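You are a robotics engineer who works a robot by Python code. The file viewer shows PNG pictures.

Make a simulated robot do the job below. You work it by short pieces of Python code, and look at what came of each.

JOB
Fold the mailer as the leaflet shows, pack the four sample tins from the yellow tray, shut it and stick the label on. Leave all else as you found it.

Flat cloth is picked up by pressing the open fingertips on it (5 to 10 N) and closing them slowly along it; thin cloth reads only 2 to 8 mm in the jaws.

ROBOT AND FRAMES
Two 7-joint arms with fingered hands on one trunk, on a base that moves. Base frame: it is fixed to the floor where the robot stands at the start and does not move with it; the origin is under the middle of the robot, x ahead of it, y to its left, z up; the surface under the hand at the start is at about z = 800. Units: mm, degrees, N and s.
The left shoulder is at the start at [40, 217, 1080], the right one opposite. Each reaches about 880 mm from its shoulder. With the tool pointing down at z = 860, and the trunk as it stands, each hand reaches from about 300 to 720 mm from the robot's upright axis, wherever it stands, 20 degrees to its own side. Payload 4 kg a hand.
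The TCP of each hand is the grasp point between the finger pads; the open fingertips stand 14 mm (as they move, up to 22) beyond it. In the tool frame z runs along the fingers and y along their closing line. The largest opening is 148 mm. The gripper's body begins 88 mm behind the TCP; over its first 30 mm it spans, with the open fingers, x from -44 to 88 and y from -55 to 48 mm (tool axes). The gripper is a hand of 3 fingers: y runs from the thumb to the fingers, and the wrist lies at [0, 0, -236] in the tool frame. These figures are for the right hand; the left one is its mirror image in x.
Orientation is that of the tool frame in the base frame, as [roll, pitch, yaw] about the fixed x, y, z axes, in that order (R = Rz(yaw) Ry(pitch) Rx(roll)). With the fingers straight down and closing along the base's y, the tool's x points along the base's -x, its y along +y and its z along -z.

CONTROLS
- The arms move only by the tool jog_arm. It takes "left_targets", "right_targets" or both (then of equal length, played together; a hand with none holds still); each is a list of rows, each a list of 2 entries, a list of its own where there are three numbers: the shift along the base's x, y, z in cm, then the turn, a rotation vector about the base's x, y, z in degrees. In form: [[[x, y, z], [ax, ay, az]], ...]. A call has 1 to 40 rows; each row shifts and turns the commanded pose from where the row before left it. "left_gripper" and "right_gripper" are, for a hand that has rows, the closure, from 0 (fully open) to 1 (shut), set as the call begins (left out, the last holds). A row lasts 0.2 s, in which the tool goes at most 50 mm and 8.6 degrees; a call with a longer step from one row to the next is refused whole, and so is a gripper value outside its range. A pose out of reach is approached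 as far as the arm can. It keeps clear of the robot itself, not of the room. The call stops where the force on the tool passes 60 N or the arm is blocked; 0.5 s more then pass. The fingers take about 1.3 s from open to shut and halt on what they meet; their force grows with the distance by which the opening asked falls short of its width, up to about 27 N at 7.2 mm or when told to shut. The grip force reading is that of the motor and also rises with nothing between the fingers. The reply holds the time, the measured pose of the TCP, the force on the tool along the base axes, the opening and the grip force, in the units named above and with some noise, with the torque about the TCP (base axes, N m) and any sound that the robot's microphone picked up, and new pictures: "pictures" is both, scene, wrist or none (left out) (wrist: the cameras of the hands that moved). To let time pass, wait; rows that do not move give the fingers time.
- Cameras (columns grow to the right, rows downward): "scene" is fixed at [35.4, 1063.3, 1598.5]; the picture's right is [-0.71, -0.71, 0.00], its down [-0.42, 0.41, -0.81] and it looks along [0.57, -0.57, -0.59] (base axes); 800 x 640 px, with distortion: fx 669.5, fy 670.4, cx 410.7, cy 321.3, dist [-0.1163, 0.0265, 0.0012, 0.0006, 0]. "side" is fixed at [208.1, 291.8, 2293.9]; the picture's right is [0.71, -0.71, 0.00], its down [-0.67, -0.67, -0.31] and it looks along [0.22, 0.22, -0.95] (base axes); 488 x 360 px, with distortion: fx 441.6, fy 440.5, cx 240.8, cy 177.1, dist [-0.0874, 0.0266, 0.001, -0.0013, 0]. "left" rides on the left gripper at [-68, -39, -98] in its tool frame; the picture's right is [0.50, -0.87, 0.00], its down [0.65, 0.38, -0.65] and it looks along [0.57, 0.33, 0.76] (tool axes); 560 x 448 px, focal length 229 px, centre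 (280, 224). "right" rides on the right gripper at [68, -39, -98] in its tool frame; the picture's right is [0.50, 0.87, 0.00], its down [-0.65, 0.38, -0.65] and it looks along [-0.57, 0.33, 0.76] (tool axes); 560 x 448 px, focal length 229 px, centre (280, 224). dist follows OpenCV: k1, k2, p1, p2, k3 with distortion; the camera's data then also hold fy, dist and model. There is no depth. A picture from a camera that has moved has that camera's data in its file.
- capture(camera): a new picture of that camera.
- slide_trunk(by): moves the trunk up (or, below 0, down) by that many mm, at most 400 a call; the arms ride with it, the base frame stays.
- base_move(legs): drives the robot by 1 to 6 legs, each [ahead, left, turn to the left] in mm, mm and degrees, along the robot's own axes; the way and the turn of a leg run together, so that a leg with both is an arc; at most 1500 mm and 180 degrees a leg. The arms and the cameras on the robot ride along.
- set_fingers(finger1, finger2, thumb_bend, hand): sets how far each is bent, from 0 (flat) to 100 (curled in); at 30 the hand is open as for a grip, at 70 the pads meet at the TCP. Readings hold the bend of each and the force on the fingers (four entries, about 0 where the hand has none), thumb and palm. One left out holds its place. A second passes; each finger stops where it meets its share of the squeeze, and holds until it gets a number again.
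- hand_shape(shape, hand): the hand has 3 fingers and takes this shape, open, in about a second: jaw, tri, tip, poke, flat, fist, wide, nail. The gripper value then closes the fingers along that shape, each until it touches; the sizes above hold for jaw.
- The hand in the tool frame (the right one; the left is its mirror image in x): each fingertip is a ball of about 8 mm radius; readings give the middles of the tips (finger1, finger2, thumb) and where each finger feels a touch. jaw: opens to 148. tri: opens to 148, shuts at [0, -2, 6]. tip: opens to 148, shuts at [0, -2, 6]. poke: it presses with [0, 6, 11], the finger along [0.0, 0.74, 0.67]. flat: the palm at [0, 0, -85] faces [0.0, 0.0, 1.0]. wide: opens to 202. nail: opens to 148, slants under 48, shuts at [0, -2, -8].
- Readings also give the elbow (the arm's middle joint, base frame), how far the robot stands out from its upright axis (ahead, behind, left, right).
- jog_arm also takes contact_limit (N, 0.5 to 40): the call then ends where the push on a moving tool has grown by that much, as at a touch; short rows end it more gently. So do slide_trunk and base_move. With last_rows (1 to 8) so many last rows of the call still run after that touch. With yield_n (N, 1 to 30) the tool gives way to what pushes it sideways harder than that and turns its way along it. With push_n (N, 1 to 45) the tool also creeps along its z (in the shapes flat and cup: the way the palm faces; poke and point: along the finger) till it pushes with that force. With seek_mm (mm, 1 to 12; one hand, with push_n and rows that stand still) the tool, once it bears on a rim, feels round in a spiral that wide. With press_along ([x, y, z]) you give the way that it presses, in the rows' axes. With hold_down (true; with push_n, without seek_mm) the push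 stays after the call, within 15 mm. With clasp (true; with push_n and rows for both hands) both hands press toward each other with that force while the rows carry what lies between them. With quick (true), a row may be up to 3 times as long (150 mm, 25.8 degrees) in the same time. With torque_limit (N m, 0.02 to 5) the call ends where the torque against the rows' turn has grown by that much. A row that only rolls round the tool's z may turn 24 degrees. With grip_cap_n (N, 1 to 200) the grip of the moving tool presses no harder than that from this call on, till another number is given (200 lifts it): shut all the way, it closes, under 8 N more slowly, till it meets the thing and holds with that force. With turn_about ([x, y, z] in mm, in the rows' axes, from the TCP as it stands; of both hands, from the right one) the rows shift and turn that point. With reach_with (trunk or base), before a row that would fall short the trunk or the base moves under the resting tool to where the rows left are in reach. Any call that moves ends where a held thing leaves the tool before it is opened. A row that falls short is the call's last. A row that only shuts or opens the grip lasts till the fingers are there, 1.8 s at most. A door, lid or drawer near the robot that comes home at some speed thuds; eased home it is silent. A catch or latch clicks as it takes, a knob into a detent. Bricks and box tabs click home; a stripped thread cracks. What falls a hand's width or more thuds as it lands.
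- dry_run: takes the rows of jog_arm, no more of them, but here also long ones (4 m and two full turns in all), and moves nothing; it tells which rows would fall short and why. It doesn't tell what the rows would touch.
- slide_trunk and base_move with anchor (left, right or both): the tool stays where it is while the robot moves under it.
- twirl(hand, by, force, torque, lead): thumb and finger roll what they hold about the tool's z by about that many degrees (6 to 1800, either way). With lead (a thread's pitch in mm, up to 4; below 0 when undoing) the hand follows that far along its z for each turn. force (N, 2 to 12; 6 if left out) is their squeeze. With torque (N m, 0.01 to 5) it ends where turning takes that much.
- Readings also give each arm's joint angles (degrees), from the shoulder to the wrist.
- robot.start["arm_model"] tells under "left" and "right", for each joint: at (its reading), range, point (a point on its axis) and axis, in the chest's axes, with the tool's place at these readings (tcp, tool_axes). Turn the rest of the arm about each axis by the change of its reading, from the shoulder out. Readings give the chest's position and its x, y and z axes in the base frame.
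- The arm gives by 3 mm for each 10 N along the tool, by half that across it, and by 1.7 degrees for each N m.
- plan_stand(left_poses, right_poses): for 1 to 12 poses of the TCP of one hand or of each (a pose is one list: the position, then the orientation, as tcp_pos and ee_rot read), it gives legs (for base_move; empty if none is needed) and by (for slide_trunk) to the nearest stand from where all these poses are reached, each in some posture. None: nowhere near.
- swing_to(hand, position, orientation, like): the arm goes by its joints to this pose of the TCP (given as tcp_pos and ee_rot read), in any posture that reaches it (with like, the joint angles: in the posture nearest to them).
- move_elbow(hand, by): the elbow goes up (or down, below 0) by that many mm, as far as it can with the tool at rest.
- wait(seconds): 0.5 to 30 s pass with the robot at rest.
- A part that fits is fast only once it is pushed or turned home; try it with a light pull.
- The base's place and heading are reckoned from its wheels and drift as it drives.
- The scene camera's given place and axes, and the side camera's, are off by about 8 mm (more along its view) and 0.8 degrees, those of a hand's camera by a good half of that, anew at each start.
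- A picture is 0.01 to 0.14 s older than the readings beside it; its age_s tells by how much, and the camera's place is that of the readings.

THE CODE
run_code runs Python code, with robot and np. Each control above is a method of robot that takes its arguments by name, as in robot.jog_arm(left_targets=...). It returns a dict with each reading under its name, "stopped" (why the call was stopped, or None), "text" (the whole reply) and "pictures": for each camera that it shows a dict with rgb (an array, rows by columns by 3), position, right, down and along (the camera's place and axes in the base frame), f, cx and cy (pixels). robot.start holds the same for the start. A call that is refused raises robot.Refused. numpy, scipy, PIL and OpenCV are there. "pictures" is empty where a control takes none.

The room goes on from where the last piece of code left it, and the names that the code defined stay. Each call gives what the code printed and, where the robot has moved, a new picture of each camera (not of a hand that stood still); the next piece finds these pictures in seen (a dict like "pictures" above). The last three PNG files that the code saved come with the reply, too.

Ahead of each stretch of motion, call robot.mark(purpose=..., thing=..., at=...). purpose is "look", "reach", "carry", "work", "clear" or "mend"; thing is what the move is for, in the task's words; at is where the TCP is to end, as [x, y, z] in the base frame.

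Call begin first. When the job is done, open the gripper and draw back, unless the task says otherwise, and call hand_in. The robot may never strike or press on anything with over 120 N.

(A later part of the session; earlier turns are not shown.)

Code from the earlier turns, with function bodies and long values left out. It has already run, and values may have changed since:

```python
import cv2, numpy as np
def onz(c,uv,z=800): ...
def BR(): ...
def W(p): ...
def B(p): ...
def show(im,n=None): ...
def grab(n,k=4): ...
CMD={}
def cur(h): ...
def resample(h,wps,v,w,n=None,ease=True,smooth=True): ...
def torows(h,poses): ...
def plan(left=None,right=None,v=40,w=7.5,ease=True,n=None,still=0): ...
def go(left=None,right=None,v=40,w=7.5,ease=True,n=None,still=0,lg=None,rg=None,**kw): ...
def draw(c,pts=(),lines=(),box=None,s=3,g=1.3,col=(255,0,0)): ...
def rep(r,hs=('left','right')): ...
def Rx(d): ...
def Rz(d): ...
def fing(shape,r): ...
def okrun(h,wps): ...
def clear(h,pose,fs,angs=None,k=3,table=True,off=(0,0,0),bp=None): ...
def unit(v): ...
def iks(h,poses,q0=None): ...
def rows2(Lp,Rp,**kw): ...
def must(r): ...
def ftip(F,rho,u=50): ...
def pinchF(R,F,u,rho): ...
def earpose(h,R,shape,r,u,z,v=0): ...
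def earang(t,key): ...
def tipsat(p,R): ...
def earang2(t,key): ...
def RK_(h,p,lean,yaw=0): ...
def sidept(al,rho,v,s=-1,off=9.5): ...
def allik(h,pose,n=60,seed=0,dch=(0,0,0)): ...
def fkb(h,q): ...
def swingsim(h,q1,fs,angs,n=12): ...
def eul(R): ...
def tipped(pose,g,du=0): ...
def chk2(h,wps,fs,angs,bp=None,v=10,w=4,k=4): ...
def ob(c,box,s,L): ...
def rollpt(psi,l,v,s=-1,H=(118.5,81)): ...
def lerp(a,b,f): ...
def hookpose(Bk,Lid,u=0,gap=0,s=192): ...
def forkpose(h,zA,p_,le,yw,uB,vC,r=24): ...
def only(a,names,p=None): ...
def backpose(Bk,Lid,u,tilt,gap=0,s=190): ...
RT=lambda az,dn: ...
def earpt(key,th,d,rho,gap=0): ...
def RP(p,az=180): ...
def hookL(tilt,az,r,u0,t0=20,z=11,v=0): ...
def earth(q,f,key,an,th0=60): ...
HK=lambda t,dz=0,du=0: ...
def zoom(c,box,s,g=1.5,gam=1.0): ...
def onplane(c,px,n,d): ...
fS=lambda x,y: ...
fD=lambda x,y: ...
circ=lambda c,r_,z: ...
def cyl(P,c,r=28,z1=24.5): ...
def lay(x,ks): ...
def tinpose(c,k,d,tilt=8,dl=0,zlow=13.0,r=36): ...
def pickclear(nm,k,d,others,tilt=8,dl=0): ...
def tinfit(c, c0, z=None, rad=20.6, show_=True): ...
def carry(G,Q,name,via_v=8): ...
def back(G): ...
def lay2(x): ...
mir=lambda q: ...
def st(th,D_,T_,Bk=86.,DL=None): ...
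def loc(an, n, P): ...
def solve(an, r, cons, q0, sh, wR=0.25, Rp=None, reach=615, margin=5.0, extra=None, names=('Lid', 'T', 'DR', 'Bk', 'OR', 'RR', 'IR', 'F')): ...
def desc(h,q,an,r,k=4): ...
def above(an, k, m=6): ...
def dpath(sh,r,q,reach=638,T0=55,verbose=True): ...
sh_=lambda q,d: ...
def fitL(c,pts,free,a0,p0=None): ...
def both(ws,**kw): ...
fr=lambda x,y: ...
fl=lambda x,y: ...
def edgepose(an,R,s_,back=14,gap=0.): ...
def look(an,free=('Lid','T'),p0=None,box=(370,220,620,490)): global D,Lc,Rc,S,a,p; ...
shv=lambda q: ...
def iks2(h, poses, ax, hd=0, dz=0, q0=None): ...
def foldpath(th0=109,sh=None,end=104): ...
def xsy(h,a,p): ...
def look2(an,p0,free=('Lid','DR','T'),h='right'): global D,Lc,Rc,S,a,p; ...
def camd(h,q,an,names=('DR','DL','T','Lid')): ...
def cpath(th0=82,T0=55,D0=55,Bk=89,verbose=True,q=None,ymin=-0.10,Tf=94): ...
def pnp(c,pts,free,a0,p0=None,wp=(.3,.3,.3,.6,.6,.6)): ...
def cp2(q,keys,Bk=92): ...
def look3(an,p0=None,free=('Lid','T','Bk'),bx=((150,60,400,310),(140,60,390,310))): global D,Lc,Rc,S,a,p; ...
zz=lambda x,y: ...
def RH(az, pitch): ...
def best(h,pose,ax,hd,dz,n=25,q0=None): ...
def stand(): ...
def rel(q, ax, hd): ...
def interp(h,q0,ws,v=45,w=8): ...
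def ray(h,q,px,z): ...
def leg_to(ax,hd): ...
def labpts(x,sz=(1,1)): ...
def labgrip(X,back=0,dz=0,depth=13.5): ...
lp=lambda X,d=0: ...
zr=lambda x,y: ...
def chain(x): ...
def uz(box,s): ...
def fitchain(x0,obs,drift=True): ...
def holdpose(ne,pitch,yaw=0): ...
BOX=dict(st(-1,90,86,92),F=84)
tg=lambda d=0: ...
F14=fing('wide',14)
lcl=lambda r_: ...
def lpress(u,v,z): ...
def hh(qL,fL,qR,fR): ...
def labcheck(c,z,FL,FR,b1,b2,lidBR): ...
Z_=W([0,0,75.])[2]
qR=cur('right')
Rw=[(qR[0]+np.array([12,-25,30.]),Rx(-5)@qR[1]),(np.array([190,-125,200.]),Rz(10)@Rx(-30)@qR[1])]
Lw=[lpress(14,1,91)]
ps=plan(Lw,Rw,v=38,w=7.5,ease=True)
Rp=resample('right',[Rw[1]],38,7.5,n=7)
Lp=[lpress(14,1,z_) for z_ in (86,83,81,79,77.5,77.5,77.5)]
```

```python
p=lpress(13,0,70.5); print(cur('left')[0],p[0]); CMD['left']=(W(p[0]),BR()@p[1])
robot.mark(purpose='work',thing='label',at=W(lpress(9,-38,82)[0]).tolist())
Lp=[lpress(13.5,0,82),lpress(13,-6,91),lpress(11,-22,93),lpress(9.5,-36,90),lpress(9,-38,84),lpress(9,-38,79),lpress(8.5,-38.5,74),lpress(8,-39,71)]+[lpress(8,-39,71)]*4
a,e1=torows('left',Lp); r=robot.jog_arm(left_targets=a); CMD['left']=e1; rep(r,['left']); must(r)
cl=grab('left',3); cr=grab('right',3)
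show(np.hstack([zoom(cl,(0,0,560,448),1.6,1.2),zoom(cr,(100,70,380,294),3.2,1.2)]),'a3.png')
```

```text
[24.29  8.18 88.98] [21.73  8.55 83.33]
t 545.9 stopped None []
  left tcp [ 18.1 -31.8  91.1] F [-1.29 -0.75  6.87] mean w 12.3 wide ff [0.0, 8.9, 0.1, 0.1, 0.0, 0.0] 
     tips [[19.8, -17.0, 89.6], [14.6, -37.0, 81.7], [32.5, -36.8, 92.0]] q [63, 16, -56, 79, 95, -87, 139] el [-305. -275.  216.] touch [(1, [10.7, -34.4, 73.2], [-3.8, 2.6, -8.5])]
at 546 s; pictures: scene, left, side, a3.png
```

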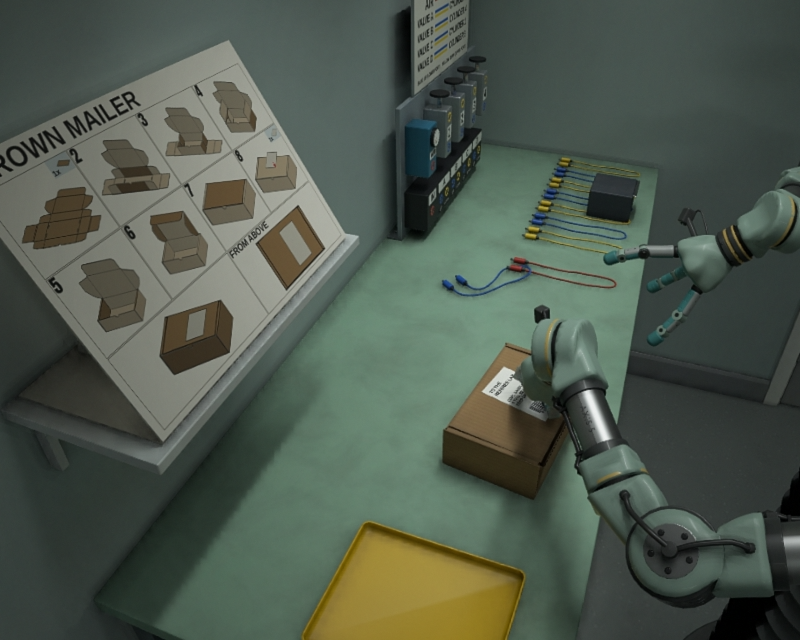

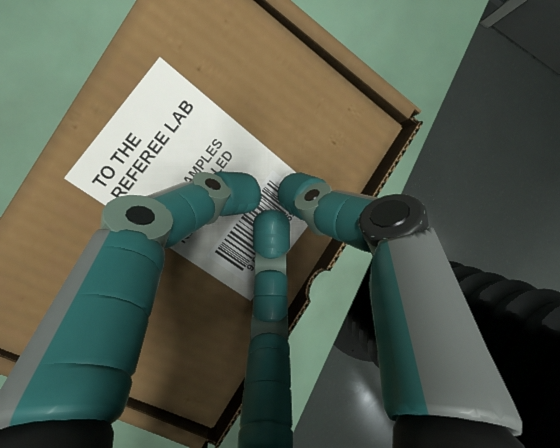

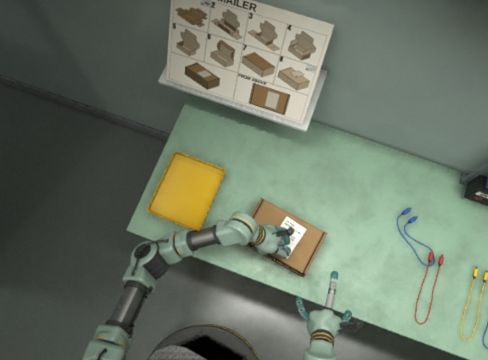

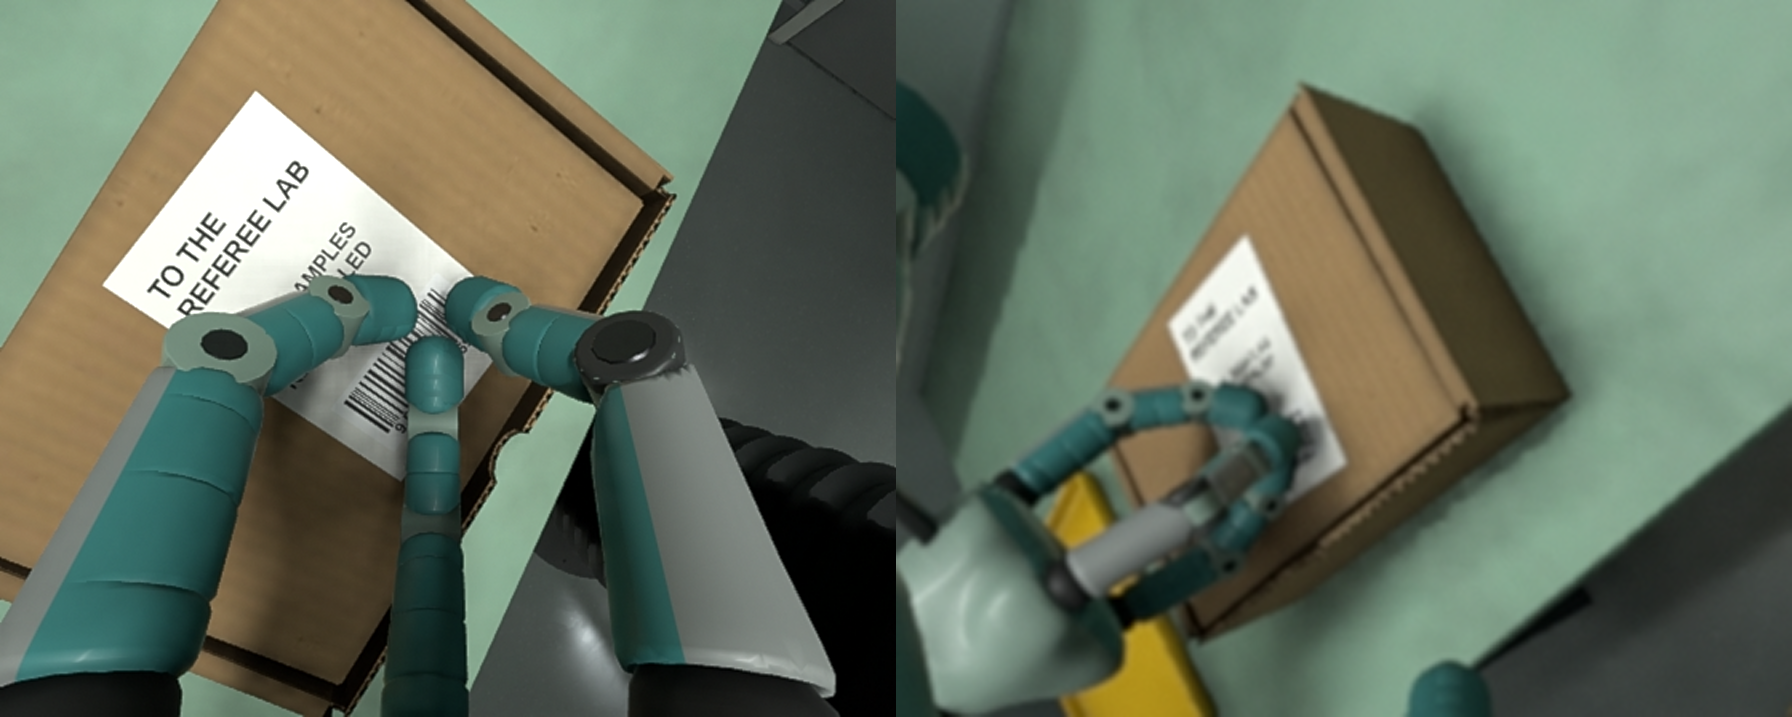

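```python
Lp=[lpress(8,-39,68.5),lpress(8,-39,67)]+[lpress(8,-39,67)]*3
a,e1=torows('left',Lp); r=robot.jog_arm(left_targets=a); CMD['left']=e1; rep(r,['left']); must(r)
robot.mark(purpose='work',thing='label',at=W(lpress(17,38,83)[0]).tolist())
Lp=[lpress(9,-38,80),lpress(9.5,-33,91),lpress(12,-10,95),lpress(15,20,95),lpress(17,36,91),lpress(17,38,85),lpress(17,38,80),lpress(16.5,37.5,75),lpress(16,37,70.5)]+[lpress(16,37,70.5)]*4
a,e1=torows('left',Lp); r=robot.jog_arm(left_targets=a); CMD['left']=e1; rep(r,['left']); must(r)
```

```text
t 547.6 stopped None []
  left tcp [ 17.8 -31.6  90.4] F [-0.49 -1.7  15.7 ] mean w 12.1 wide ff [0.0, 16.9, 0.0, 0.0, 0.0, 0.0] 
     tips [[19.4, -16.7, 88.9], [13.7, -36.3, 80.0], [32.2, -36.6, 91.3]] q [63, 16, -56, 79, 95, -87, 139] el [-300. -276.  213.] touch [(1, [11.0, -33.7, 72.2], [-2.7, 2.6, -7.8])]
t 550.8 stopped None []
  left tcp [25.5 44.5 91.3] F [-2.76 -0.89 10.78] mean w 12.0 wide ff [0.0, 13.1, 0.0, 0.0, 0.0, 0.0] 
     tips [[27.2, 59.4, 89.8], [22.1, 41.6, 83.9], [39.9, 39.6, 92.1]] q [70, 5, -53, 48, 97, -85, 119] el [-235. -253.  256.] touch [(1, [17.9, 43.8, 75.8], [-4.2, 2.2, -8.1])]
at 551 s; pictures: scene, left, side
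```

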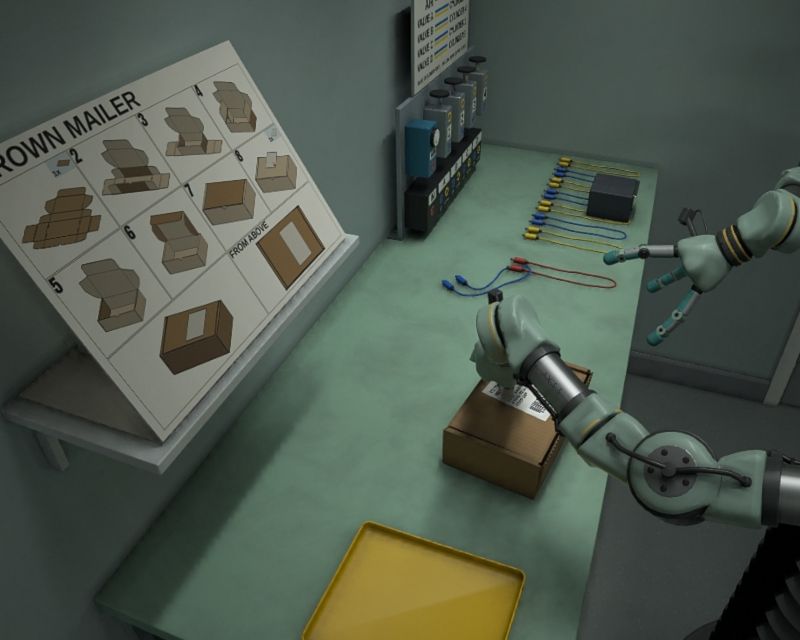

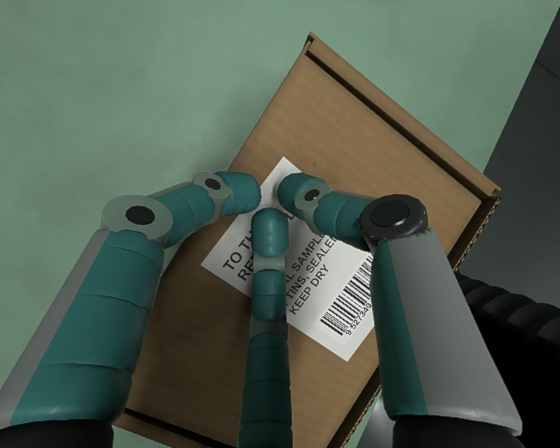

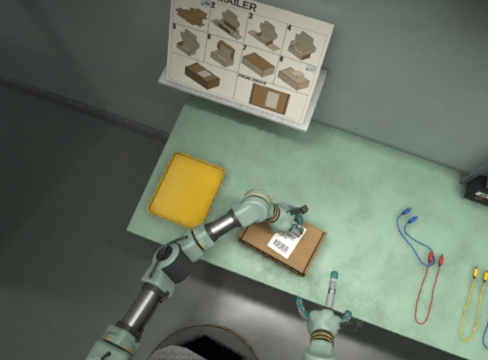

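```python
q=cur('left'); print(q[0])
L1=[lpress(17,38,84),lpress(14,32,110),lpress(0,15,145)]
for Lf in [(np.array([-130,-90,260.]),q[1]),(np.array([-130,-100,260.]),Rz(25)@q[1]),(np.array([-150,-80,250.]),Rz(30)@q[1])]:
    print(okrun('left',L1+[Lf]),iks('left',L1+[Lf])[-1],clear('left',Lf,[fing('wide',109)]*3,BOX,k=2))
print(clear('left',L1[-1],[fing('wide',60)]*3,BOX,k=2),clear('left',L1[-1],[fing('wide',109)]*3,BOX,k=2))
```

```text
[24.73 45.55 83.33]
OK ([76, 38, -51, 97, 125, -104, 151], 0, [-433, -307, 312]) [('f1tip/F', 163.5), ('f1tip/OL', 163.7)]
OK ([123, 43, -120, 112, 109, -48, 169], 0, [-451, -355, 511]) [('f1tip/F', 167.7), ('f1tip/FL', 169.7)]
OK ([127, 40, -130, 110, 108, -40, 169], 0, [-440, -358, 532]) [('f1tip/F', 156.4), ('f1tip/OL', 157.9)]
[('f1tip/Lid', 35.4), ('f1d/Lid', 46.1)] [('f1tip/Lid', 22.6), ('f1d/Lid', 37.0)]
at 551 s; pictures: scene, side
```

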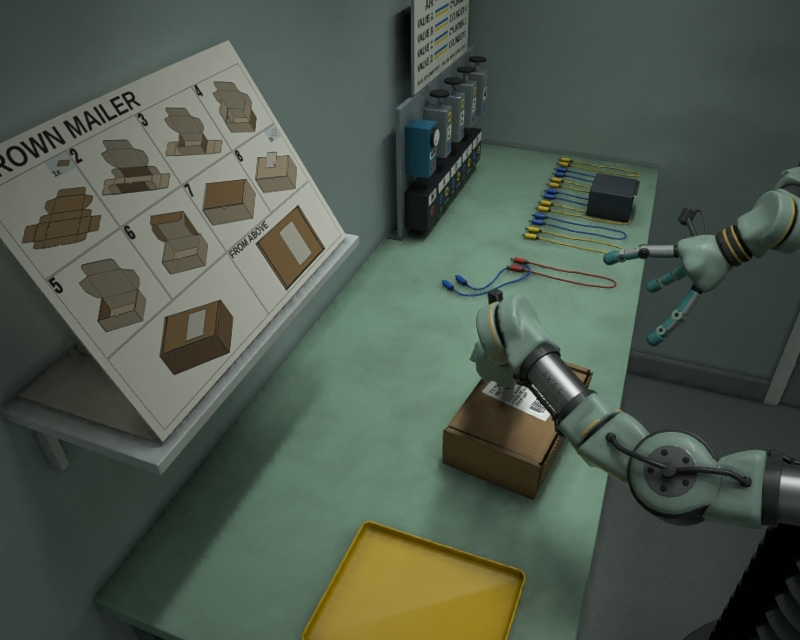

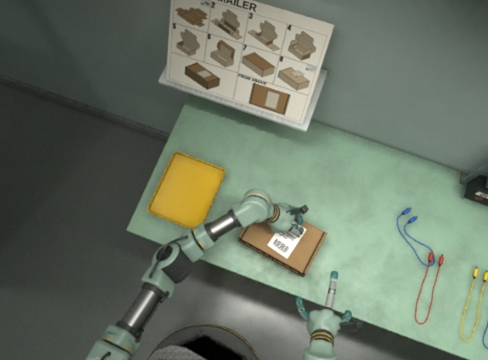

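```python
Lf=(np.array([-130,-100,260.]),q[1])
robot.mark(purpose='clear',thing='mailer',at=W(Lf[0]).tolist())
a,e1=torows('left',L1); r=robot.jog_arm(left_targets=a); CMD['left']=e1; rep(r,['left']); must(r)
cl1=grab('left',3)
must(go(left=[Lf],v=38,lg=0,still=0))
cs=grab('scene',6); cd=grab('side',6); cl=grab('left',3); cr=grab('right',3)
show(draw(cs,[],tg(),(430,325,620,505),5),'a1.png')
show(draw(cd,[],tg(),(230,185,340,290),9,g=1.0),'a2.png')
show(np.hstack([zoom(cl1,(0,0,560,448),1.6,1.2),zoom(cl,(0,0,560,448),1.6,1.2)]),'a3.png')
```

```text
t 552.1 stopped None []
  left tcp [  9.1  21.9 159.1] F [ 0.26 -0.19  0.  ]  w 12.7 wide ff [0.0, 0.1, 0.0, 0.0, 0.0, 0.0] 
     tips [[10.7, 36.8, 157.6], [1.4, 14.9, 145.1], [23.5, 17.0, 159.9]] q [73, 11, -53, 63, 103, -93, 133] el [-275. -250.  277.] touch None
t 554.8 stopped None []
  left tcp [-130.6  -99.3  260.9] F [-0.71  1.07  0.6 ]  w 200.6 wide ff [0.0, 0.0, 0.1, 0.0, 0.0, 0.1] 
     tips [[-148.9, 3.5, 286.7], [-210.0, -156.0, 208.3], [-54.0, -155.2, 315.4]] q [77, 40, -52, 101, 125, -103, 154] el [-445. -311.  318.] touch None
at 555 s; pictures: scene, left, side, a1.png, a2.png, a3.png
```

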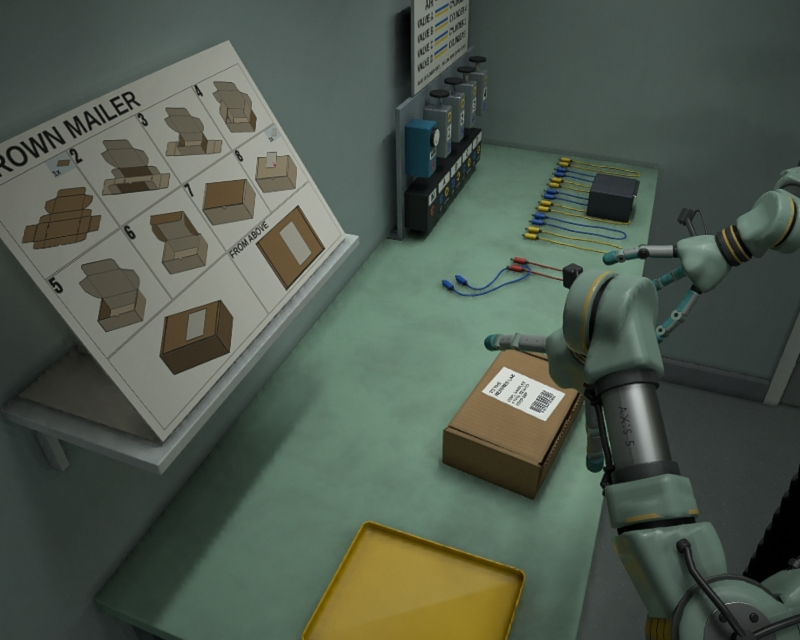

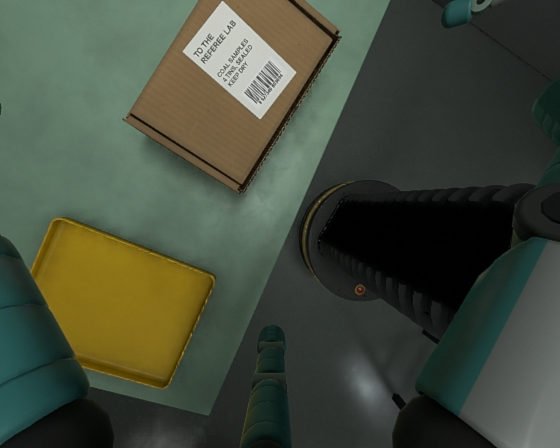

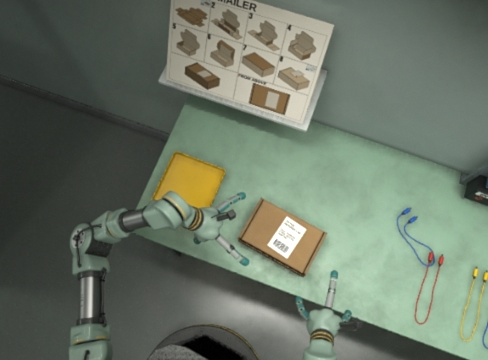

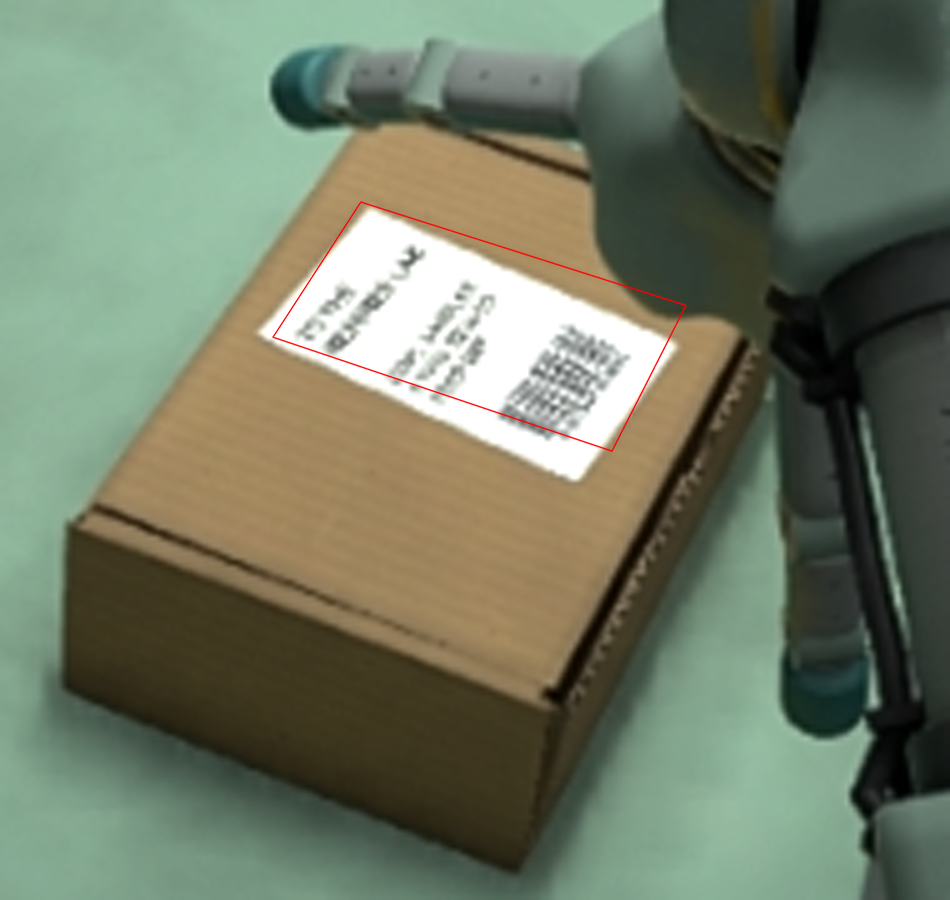

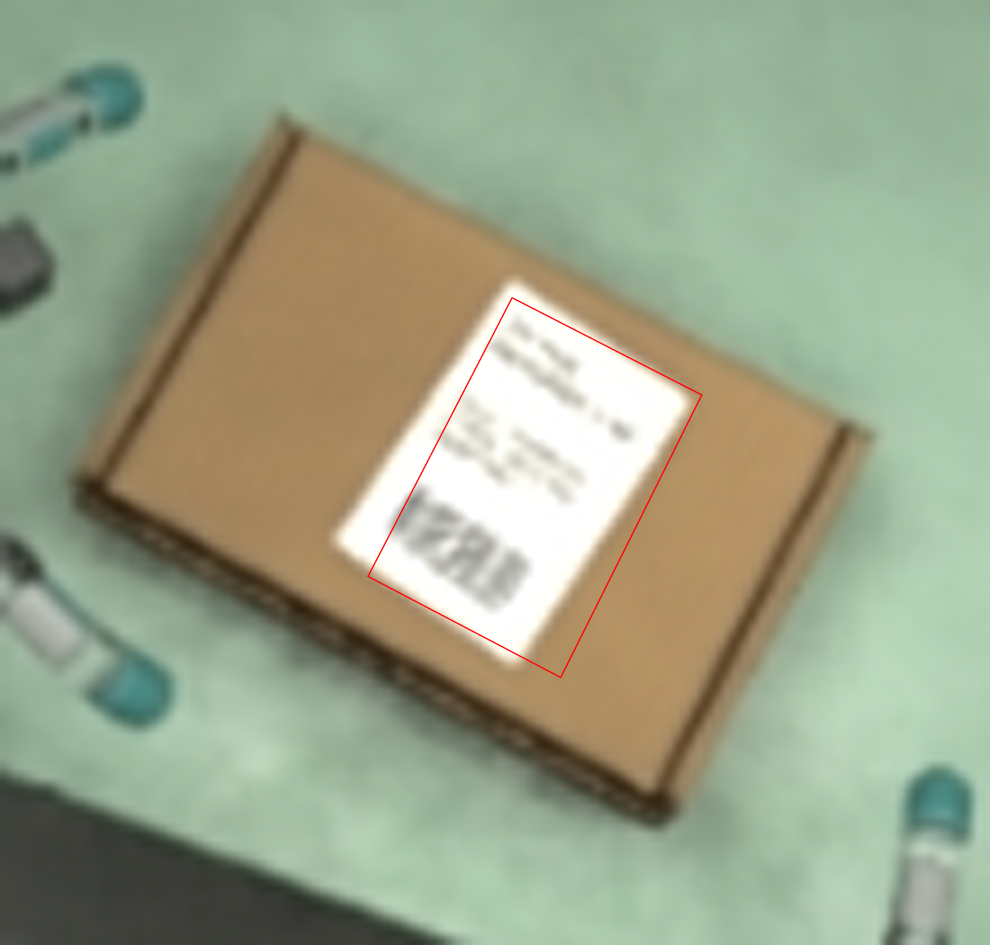

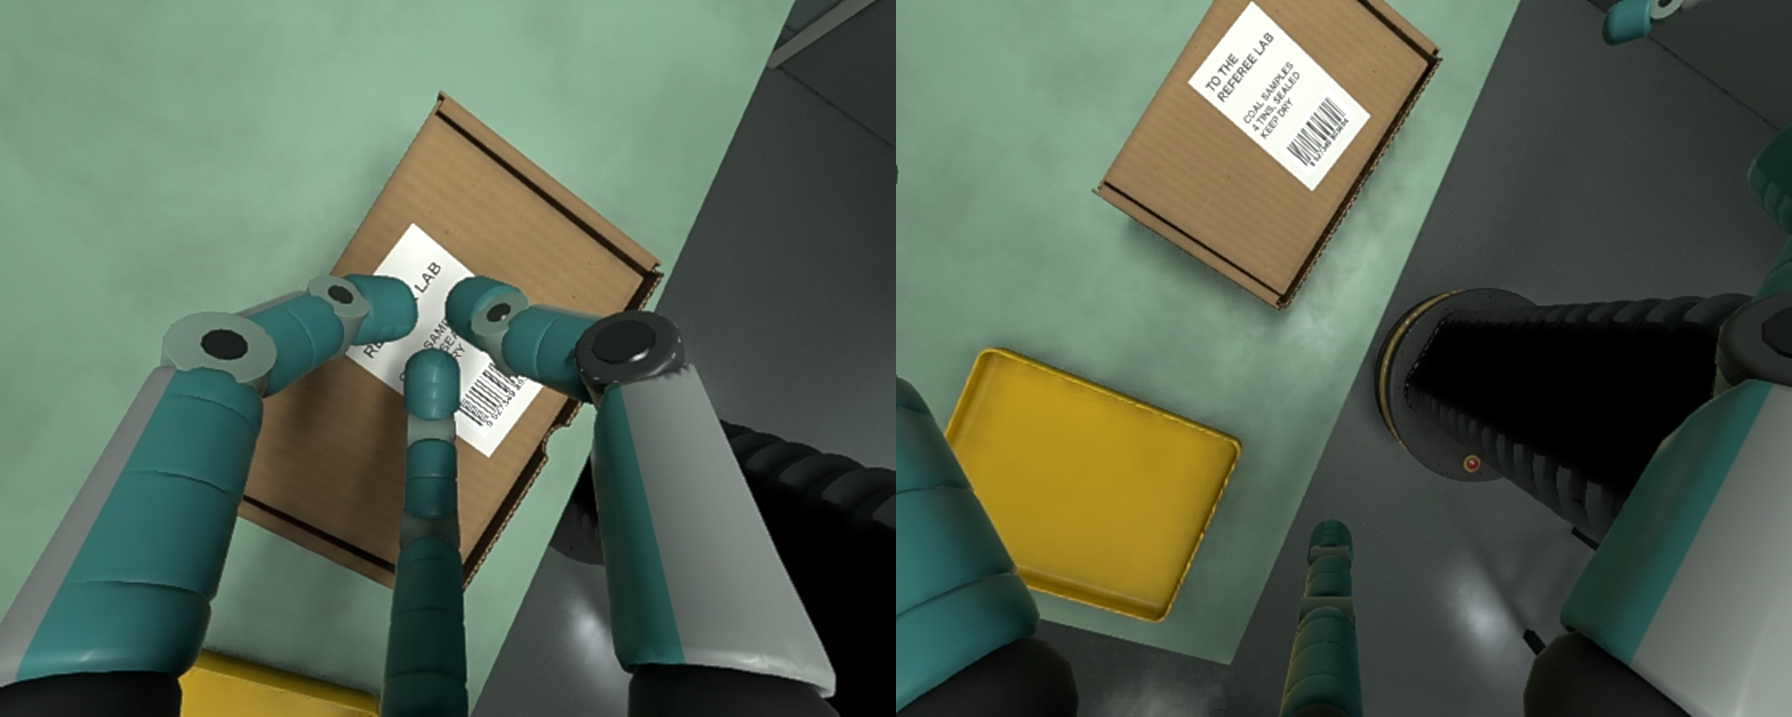

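```python
cs_a=cs
r=robot.wait(seconds=3); rep(r)
cs=grab('scene',6); cd=grab('side',6); cl=grab('left',4); cr=grab('right',4)
z=uz((0,0,560,448),1.6)
P={k:B(onz(cl,z(v[0]-896,v[1]),Z_))[:2] for k,v in dict(FL=(1188,81),FR=(1253,2),NL=(1313,191),NR=(1370,116),lidBL=(1105,181),lidFL=(1283,291),lidFR=(1426,61)).items()}
e=unit(P['lidFR']-P['lidFL']); n=np.array([-e[1],e[0]]); C=(P['FL']+P['FR']+P['NL']+P['NR'])/4; Lc=(P['lidBL']+P['lidFR'])/2
d=(P['FL']+P['FR']-P['NL']-P['NR']); print('box yaw',np.degrees(np.arctan2(e[1],e[0])).round(1),'label yaw',(np.degrees(np.arctan2(d[1],d[0]))-90).round(1),'centre on lid',((C-Lc)@e).round(1),((C-Lc)@n).round(1))
s0=robot.start['pictures']
show(np.hstack([zoom(s0['scene'],(0,0,800,640),1.1,1.4),zoom(cs,(0,0,800,640),1.1,1.4)]),'a1.png')
show(np.hstack([zoom(s0['side'],(0,0,488,360),1.8,1.0),zoom(cd,(0,0,488,360),1.8,1.0)]),'a2.png')
show(np.hstack([zoom(cl,(110,0,350,200),3.6,1.2),zoom(cr,(130,80,370,280),3.6,1.3)]),'a3.png')
print('change in box crop',np.abs(cs['rgb'][335:500,435:600].astype(float)-cs_a['rgb'][335:500,435:600]).mean())
```

```text
t 557.8 stopped None []
  left tcp [-130.6  -99.2  260.9] F [-0.03  0.01 -0.01] mean w 200.6 wide ff [0.0, 0.0, 0.1, 0.1, 0.0, 0.0] 
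     tips [[-148.9, 3.4, 287.2], [-209.8, -155.7, 207.9], [-54.1, -155.4, 315.3]] q [77, 40, -52, 101, 125, -103, 154] el [-445. -311.  318.] touch None
  right tcp [ 188.9 -124.9  201.2] F [-0.    0.09 -0.16] mean w 147.2 jaw ff [0.0, 0.1, 0.1, 0.0, 0.0, 0.0] 
     tips [[264.2, -132.9, 170.9], [126.7, -163.4, 164.3], [173.4, -66.5, 256.6]] q [80, 55, -78, 137, 75, -99, -81] el [ 486. -367.  330.] touch None
box yaw -1.1 label yaw -7.6 centre on lid 16.2 0.6
change in box crop 0.7712764003673095
at 558 s; pictures: scene, side, a1.png, a2.png, a3.png
```

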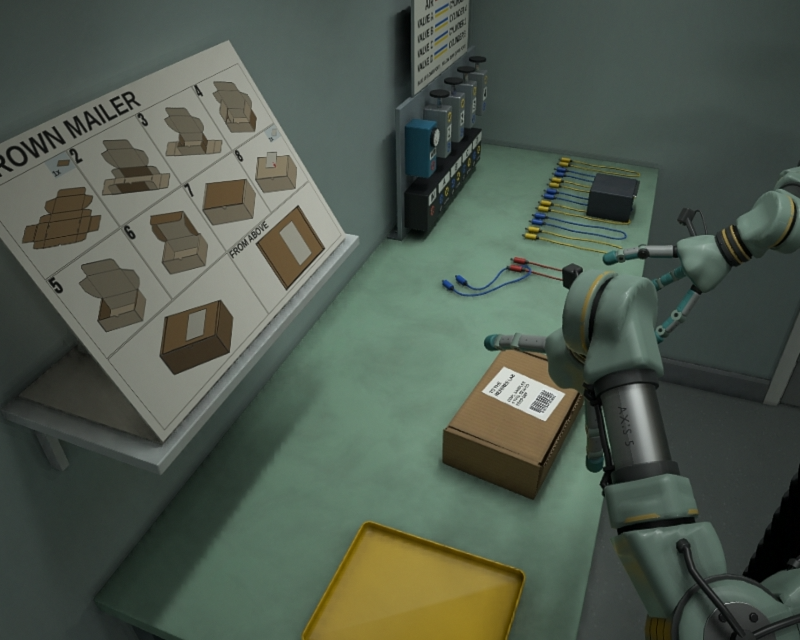

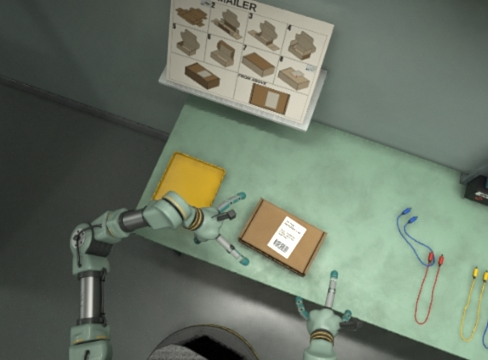

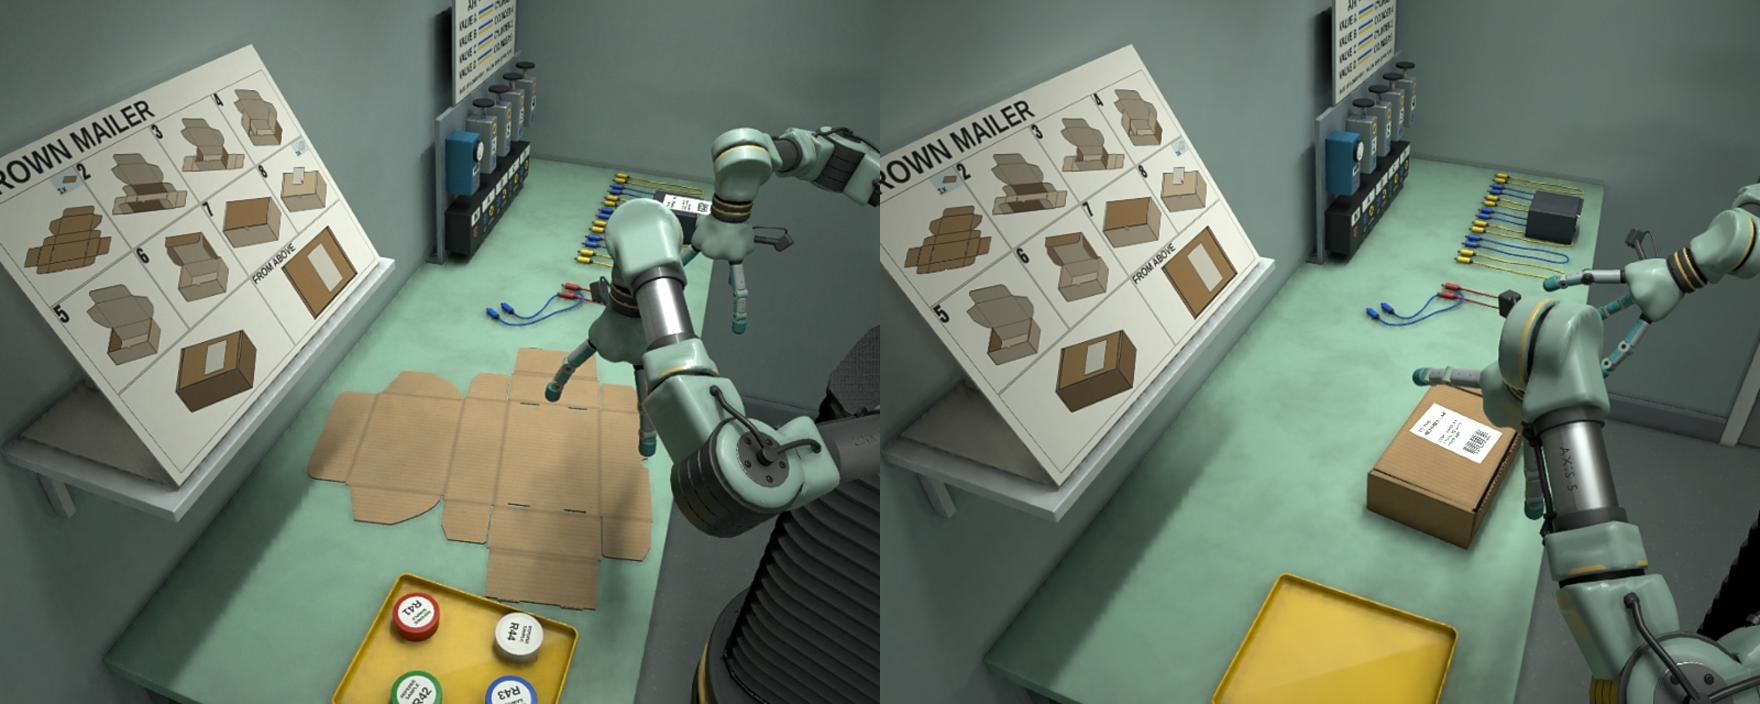

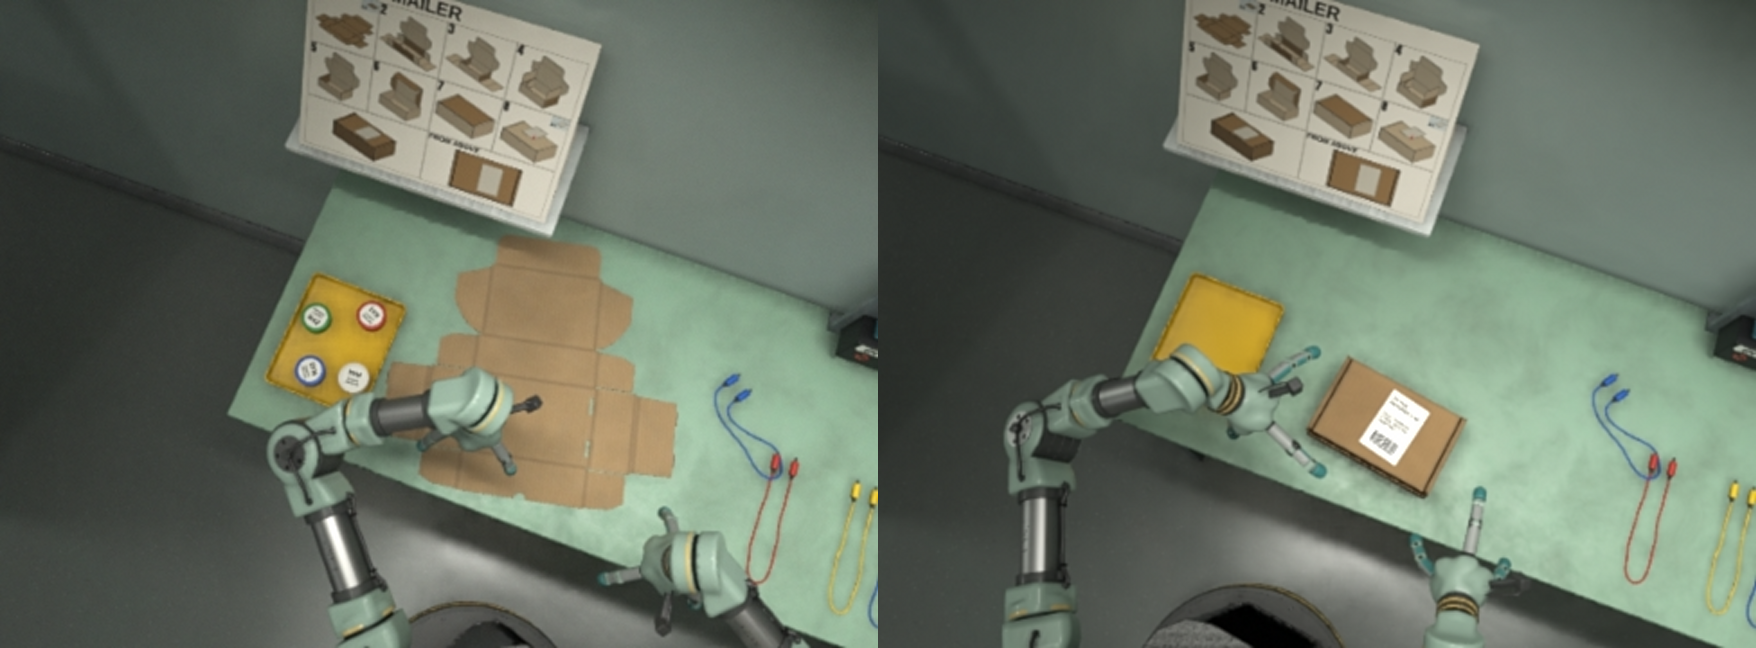

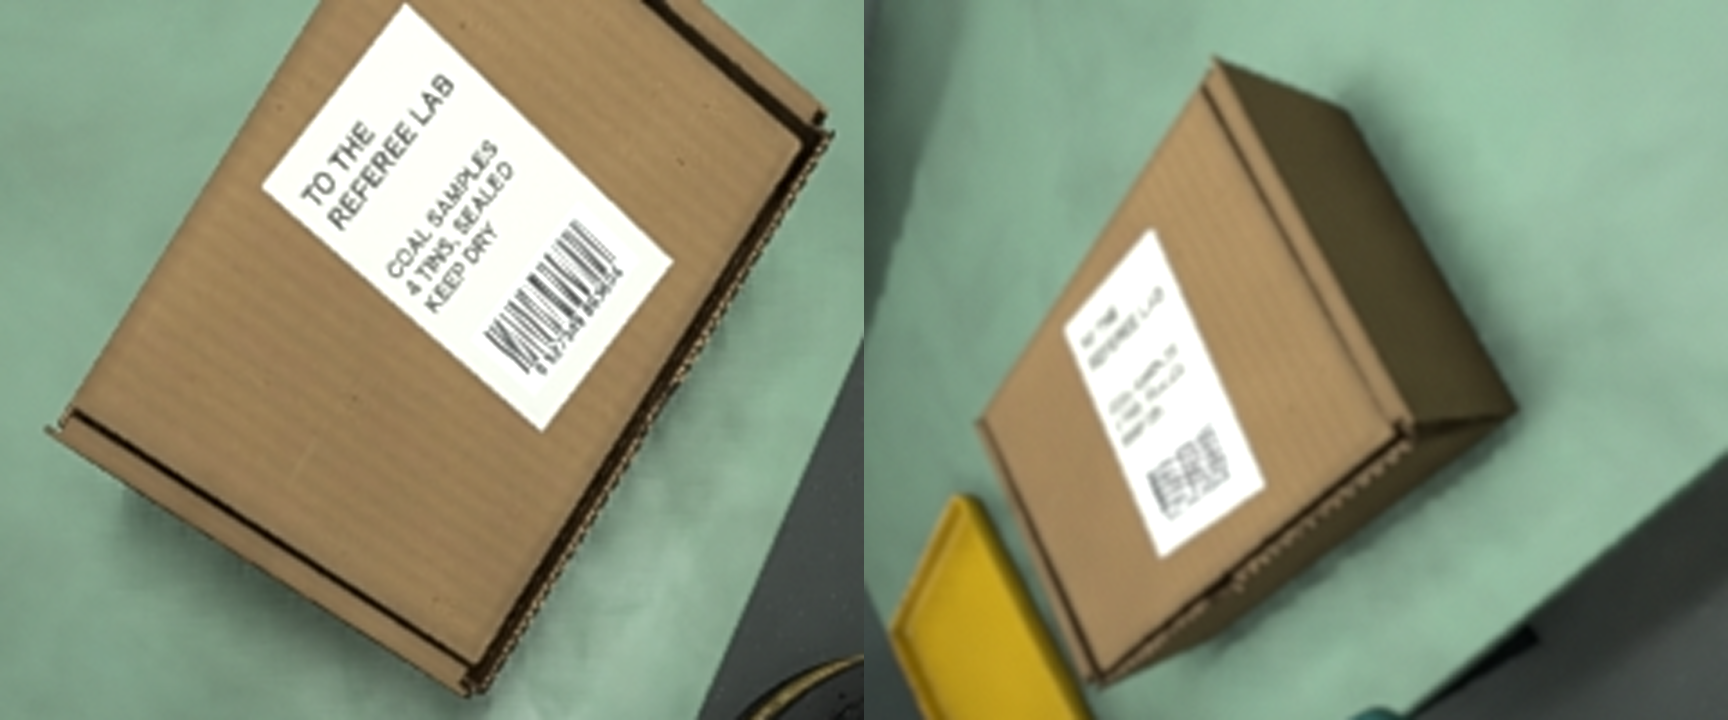

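Request:
hand_in()

```text
Handed in.
```

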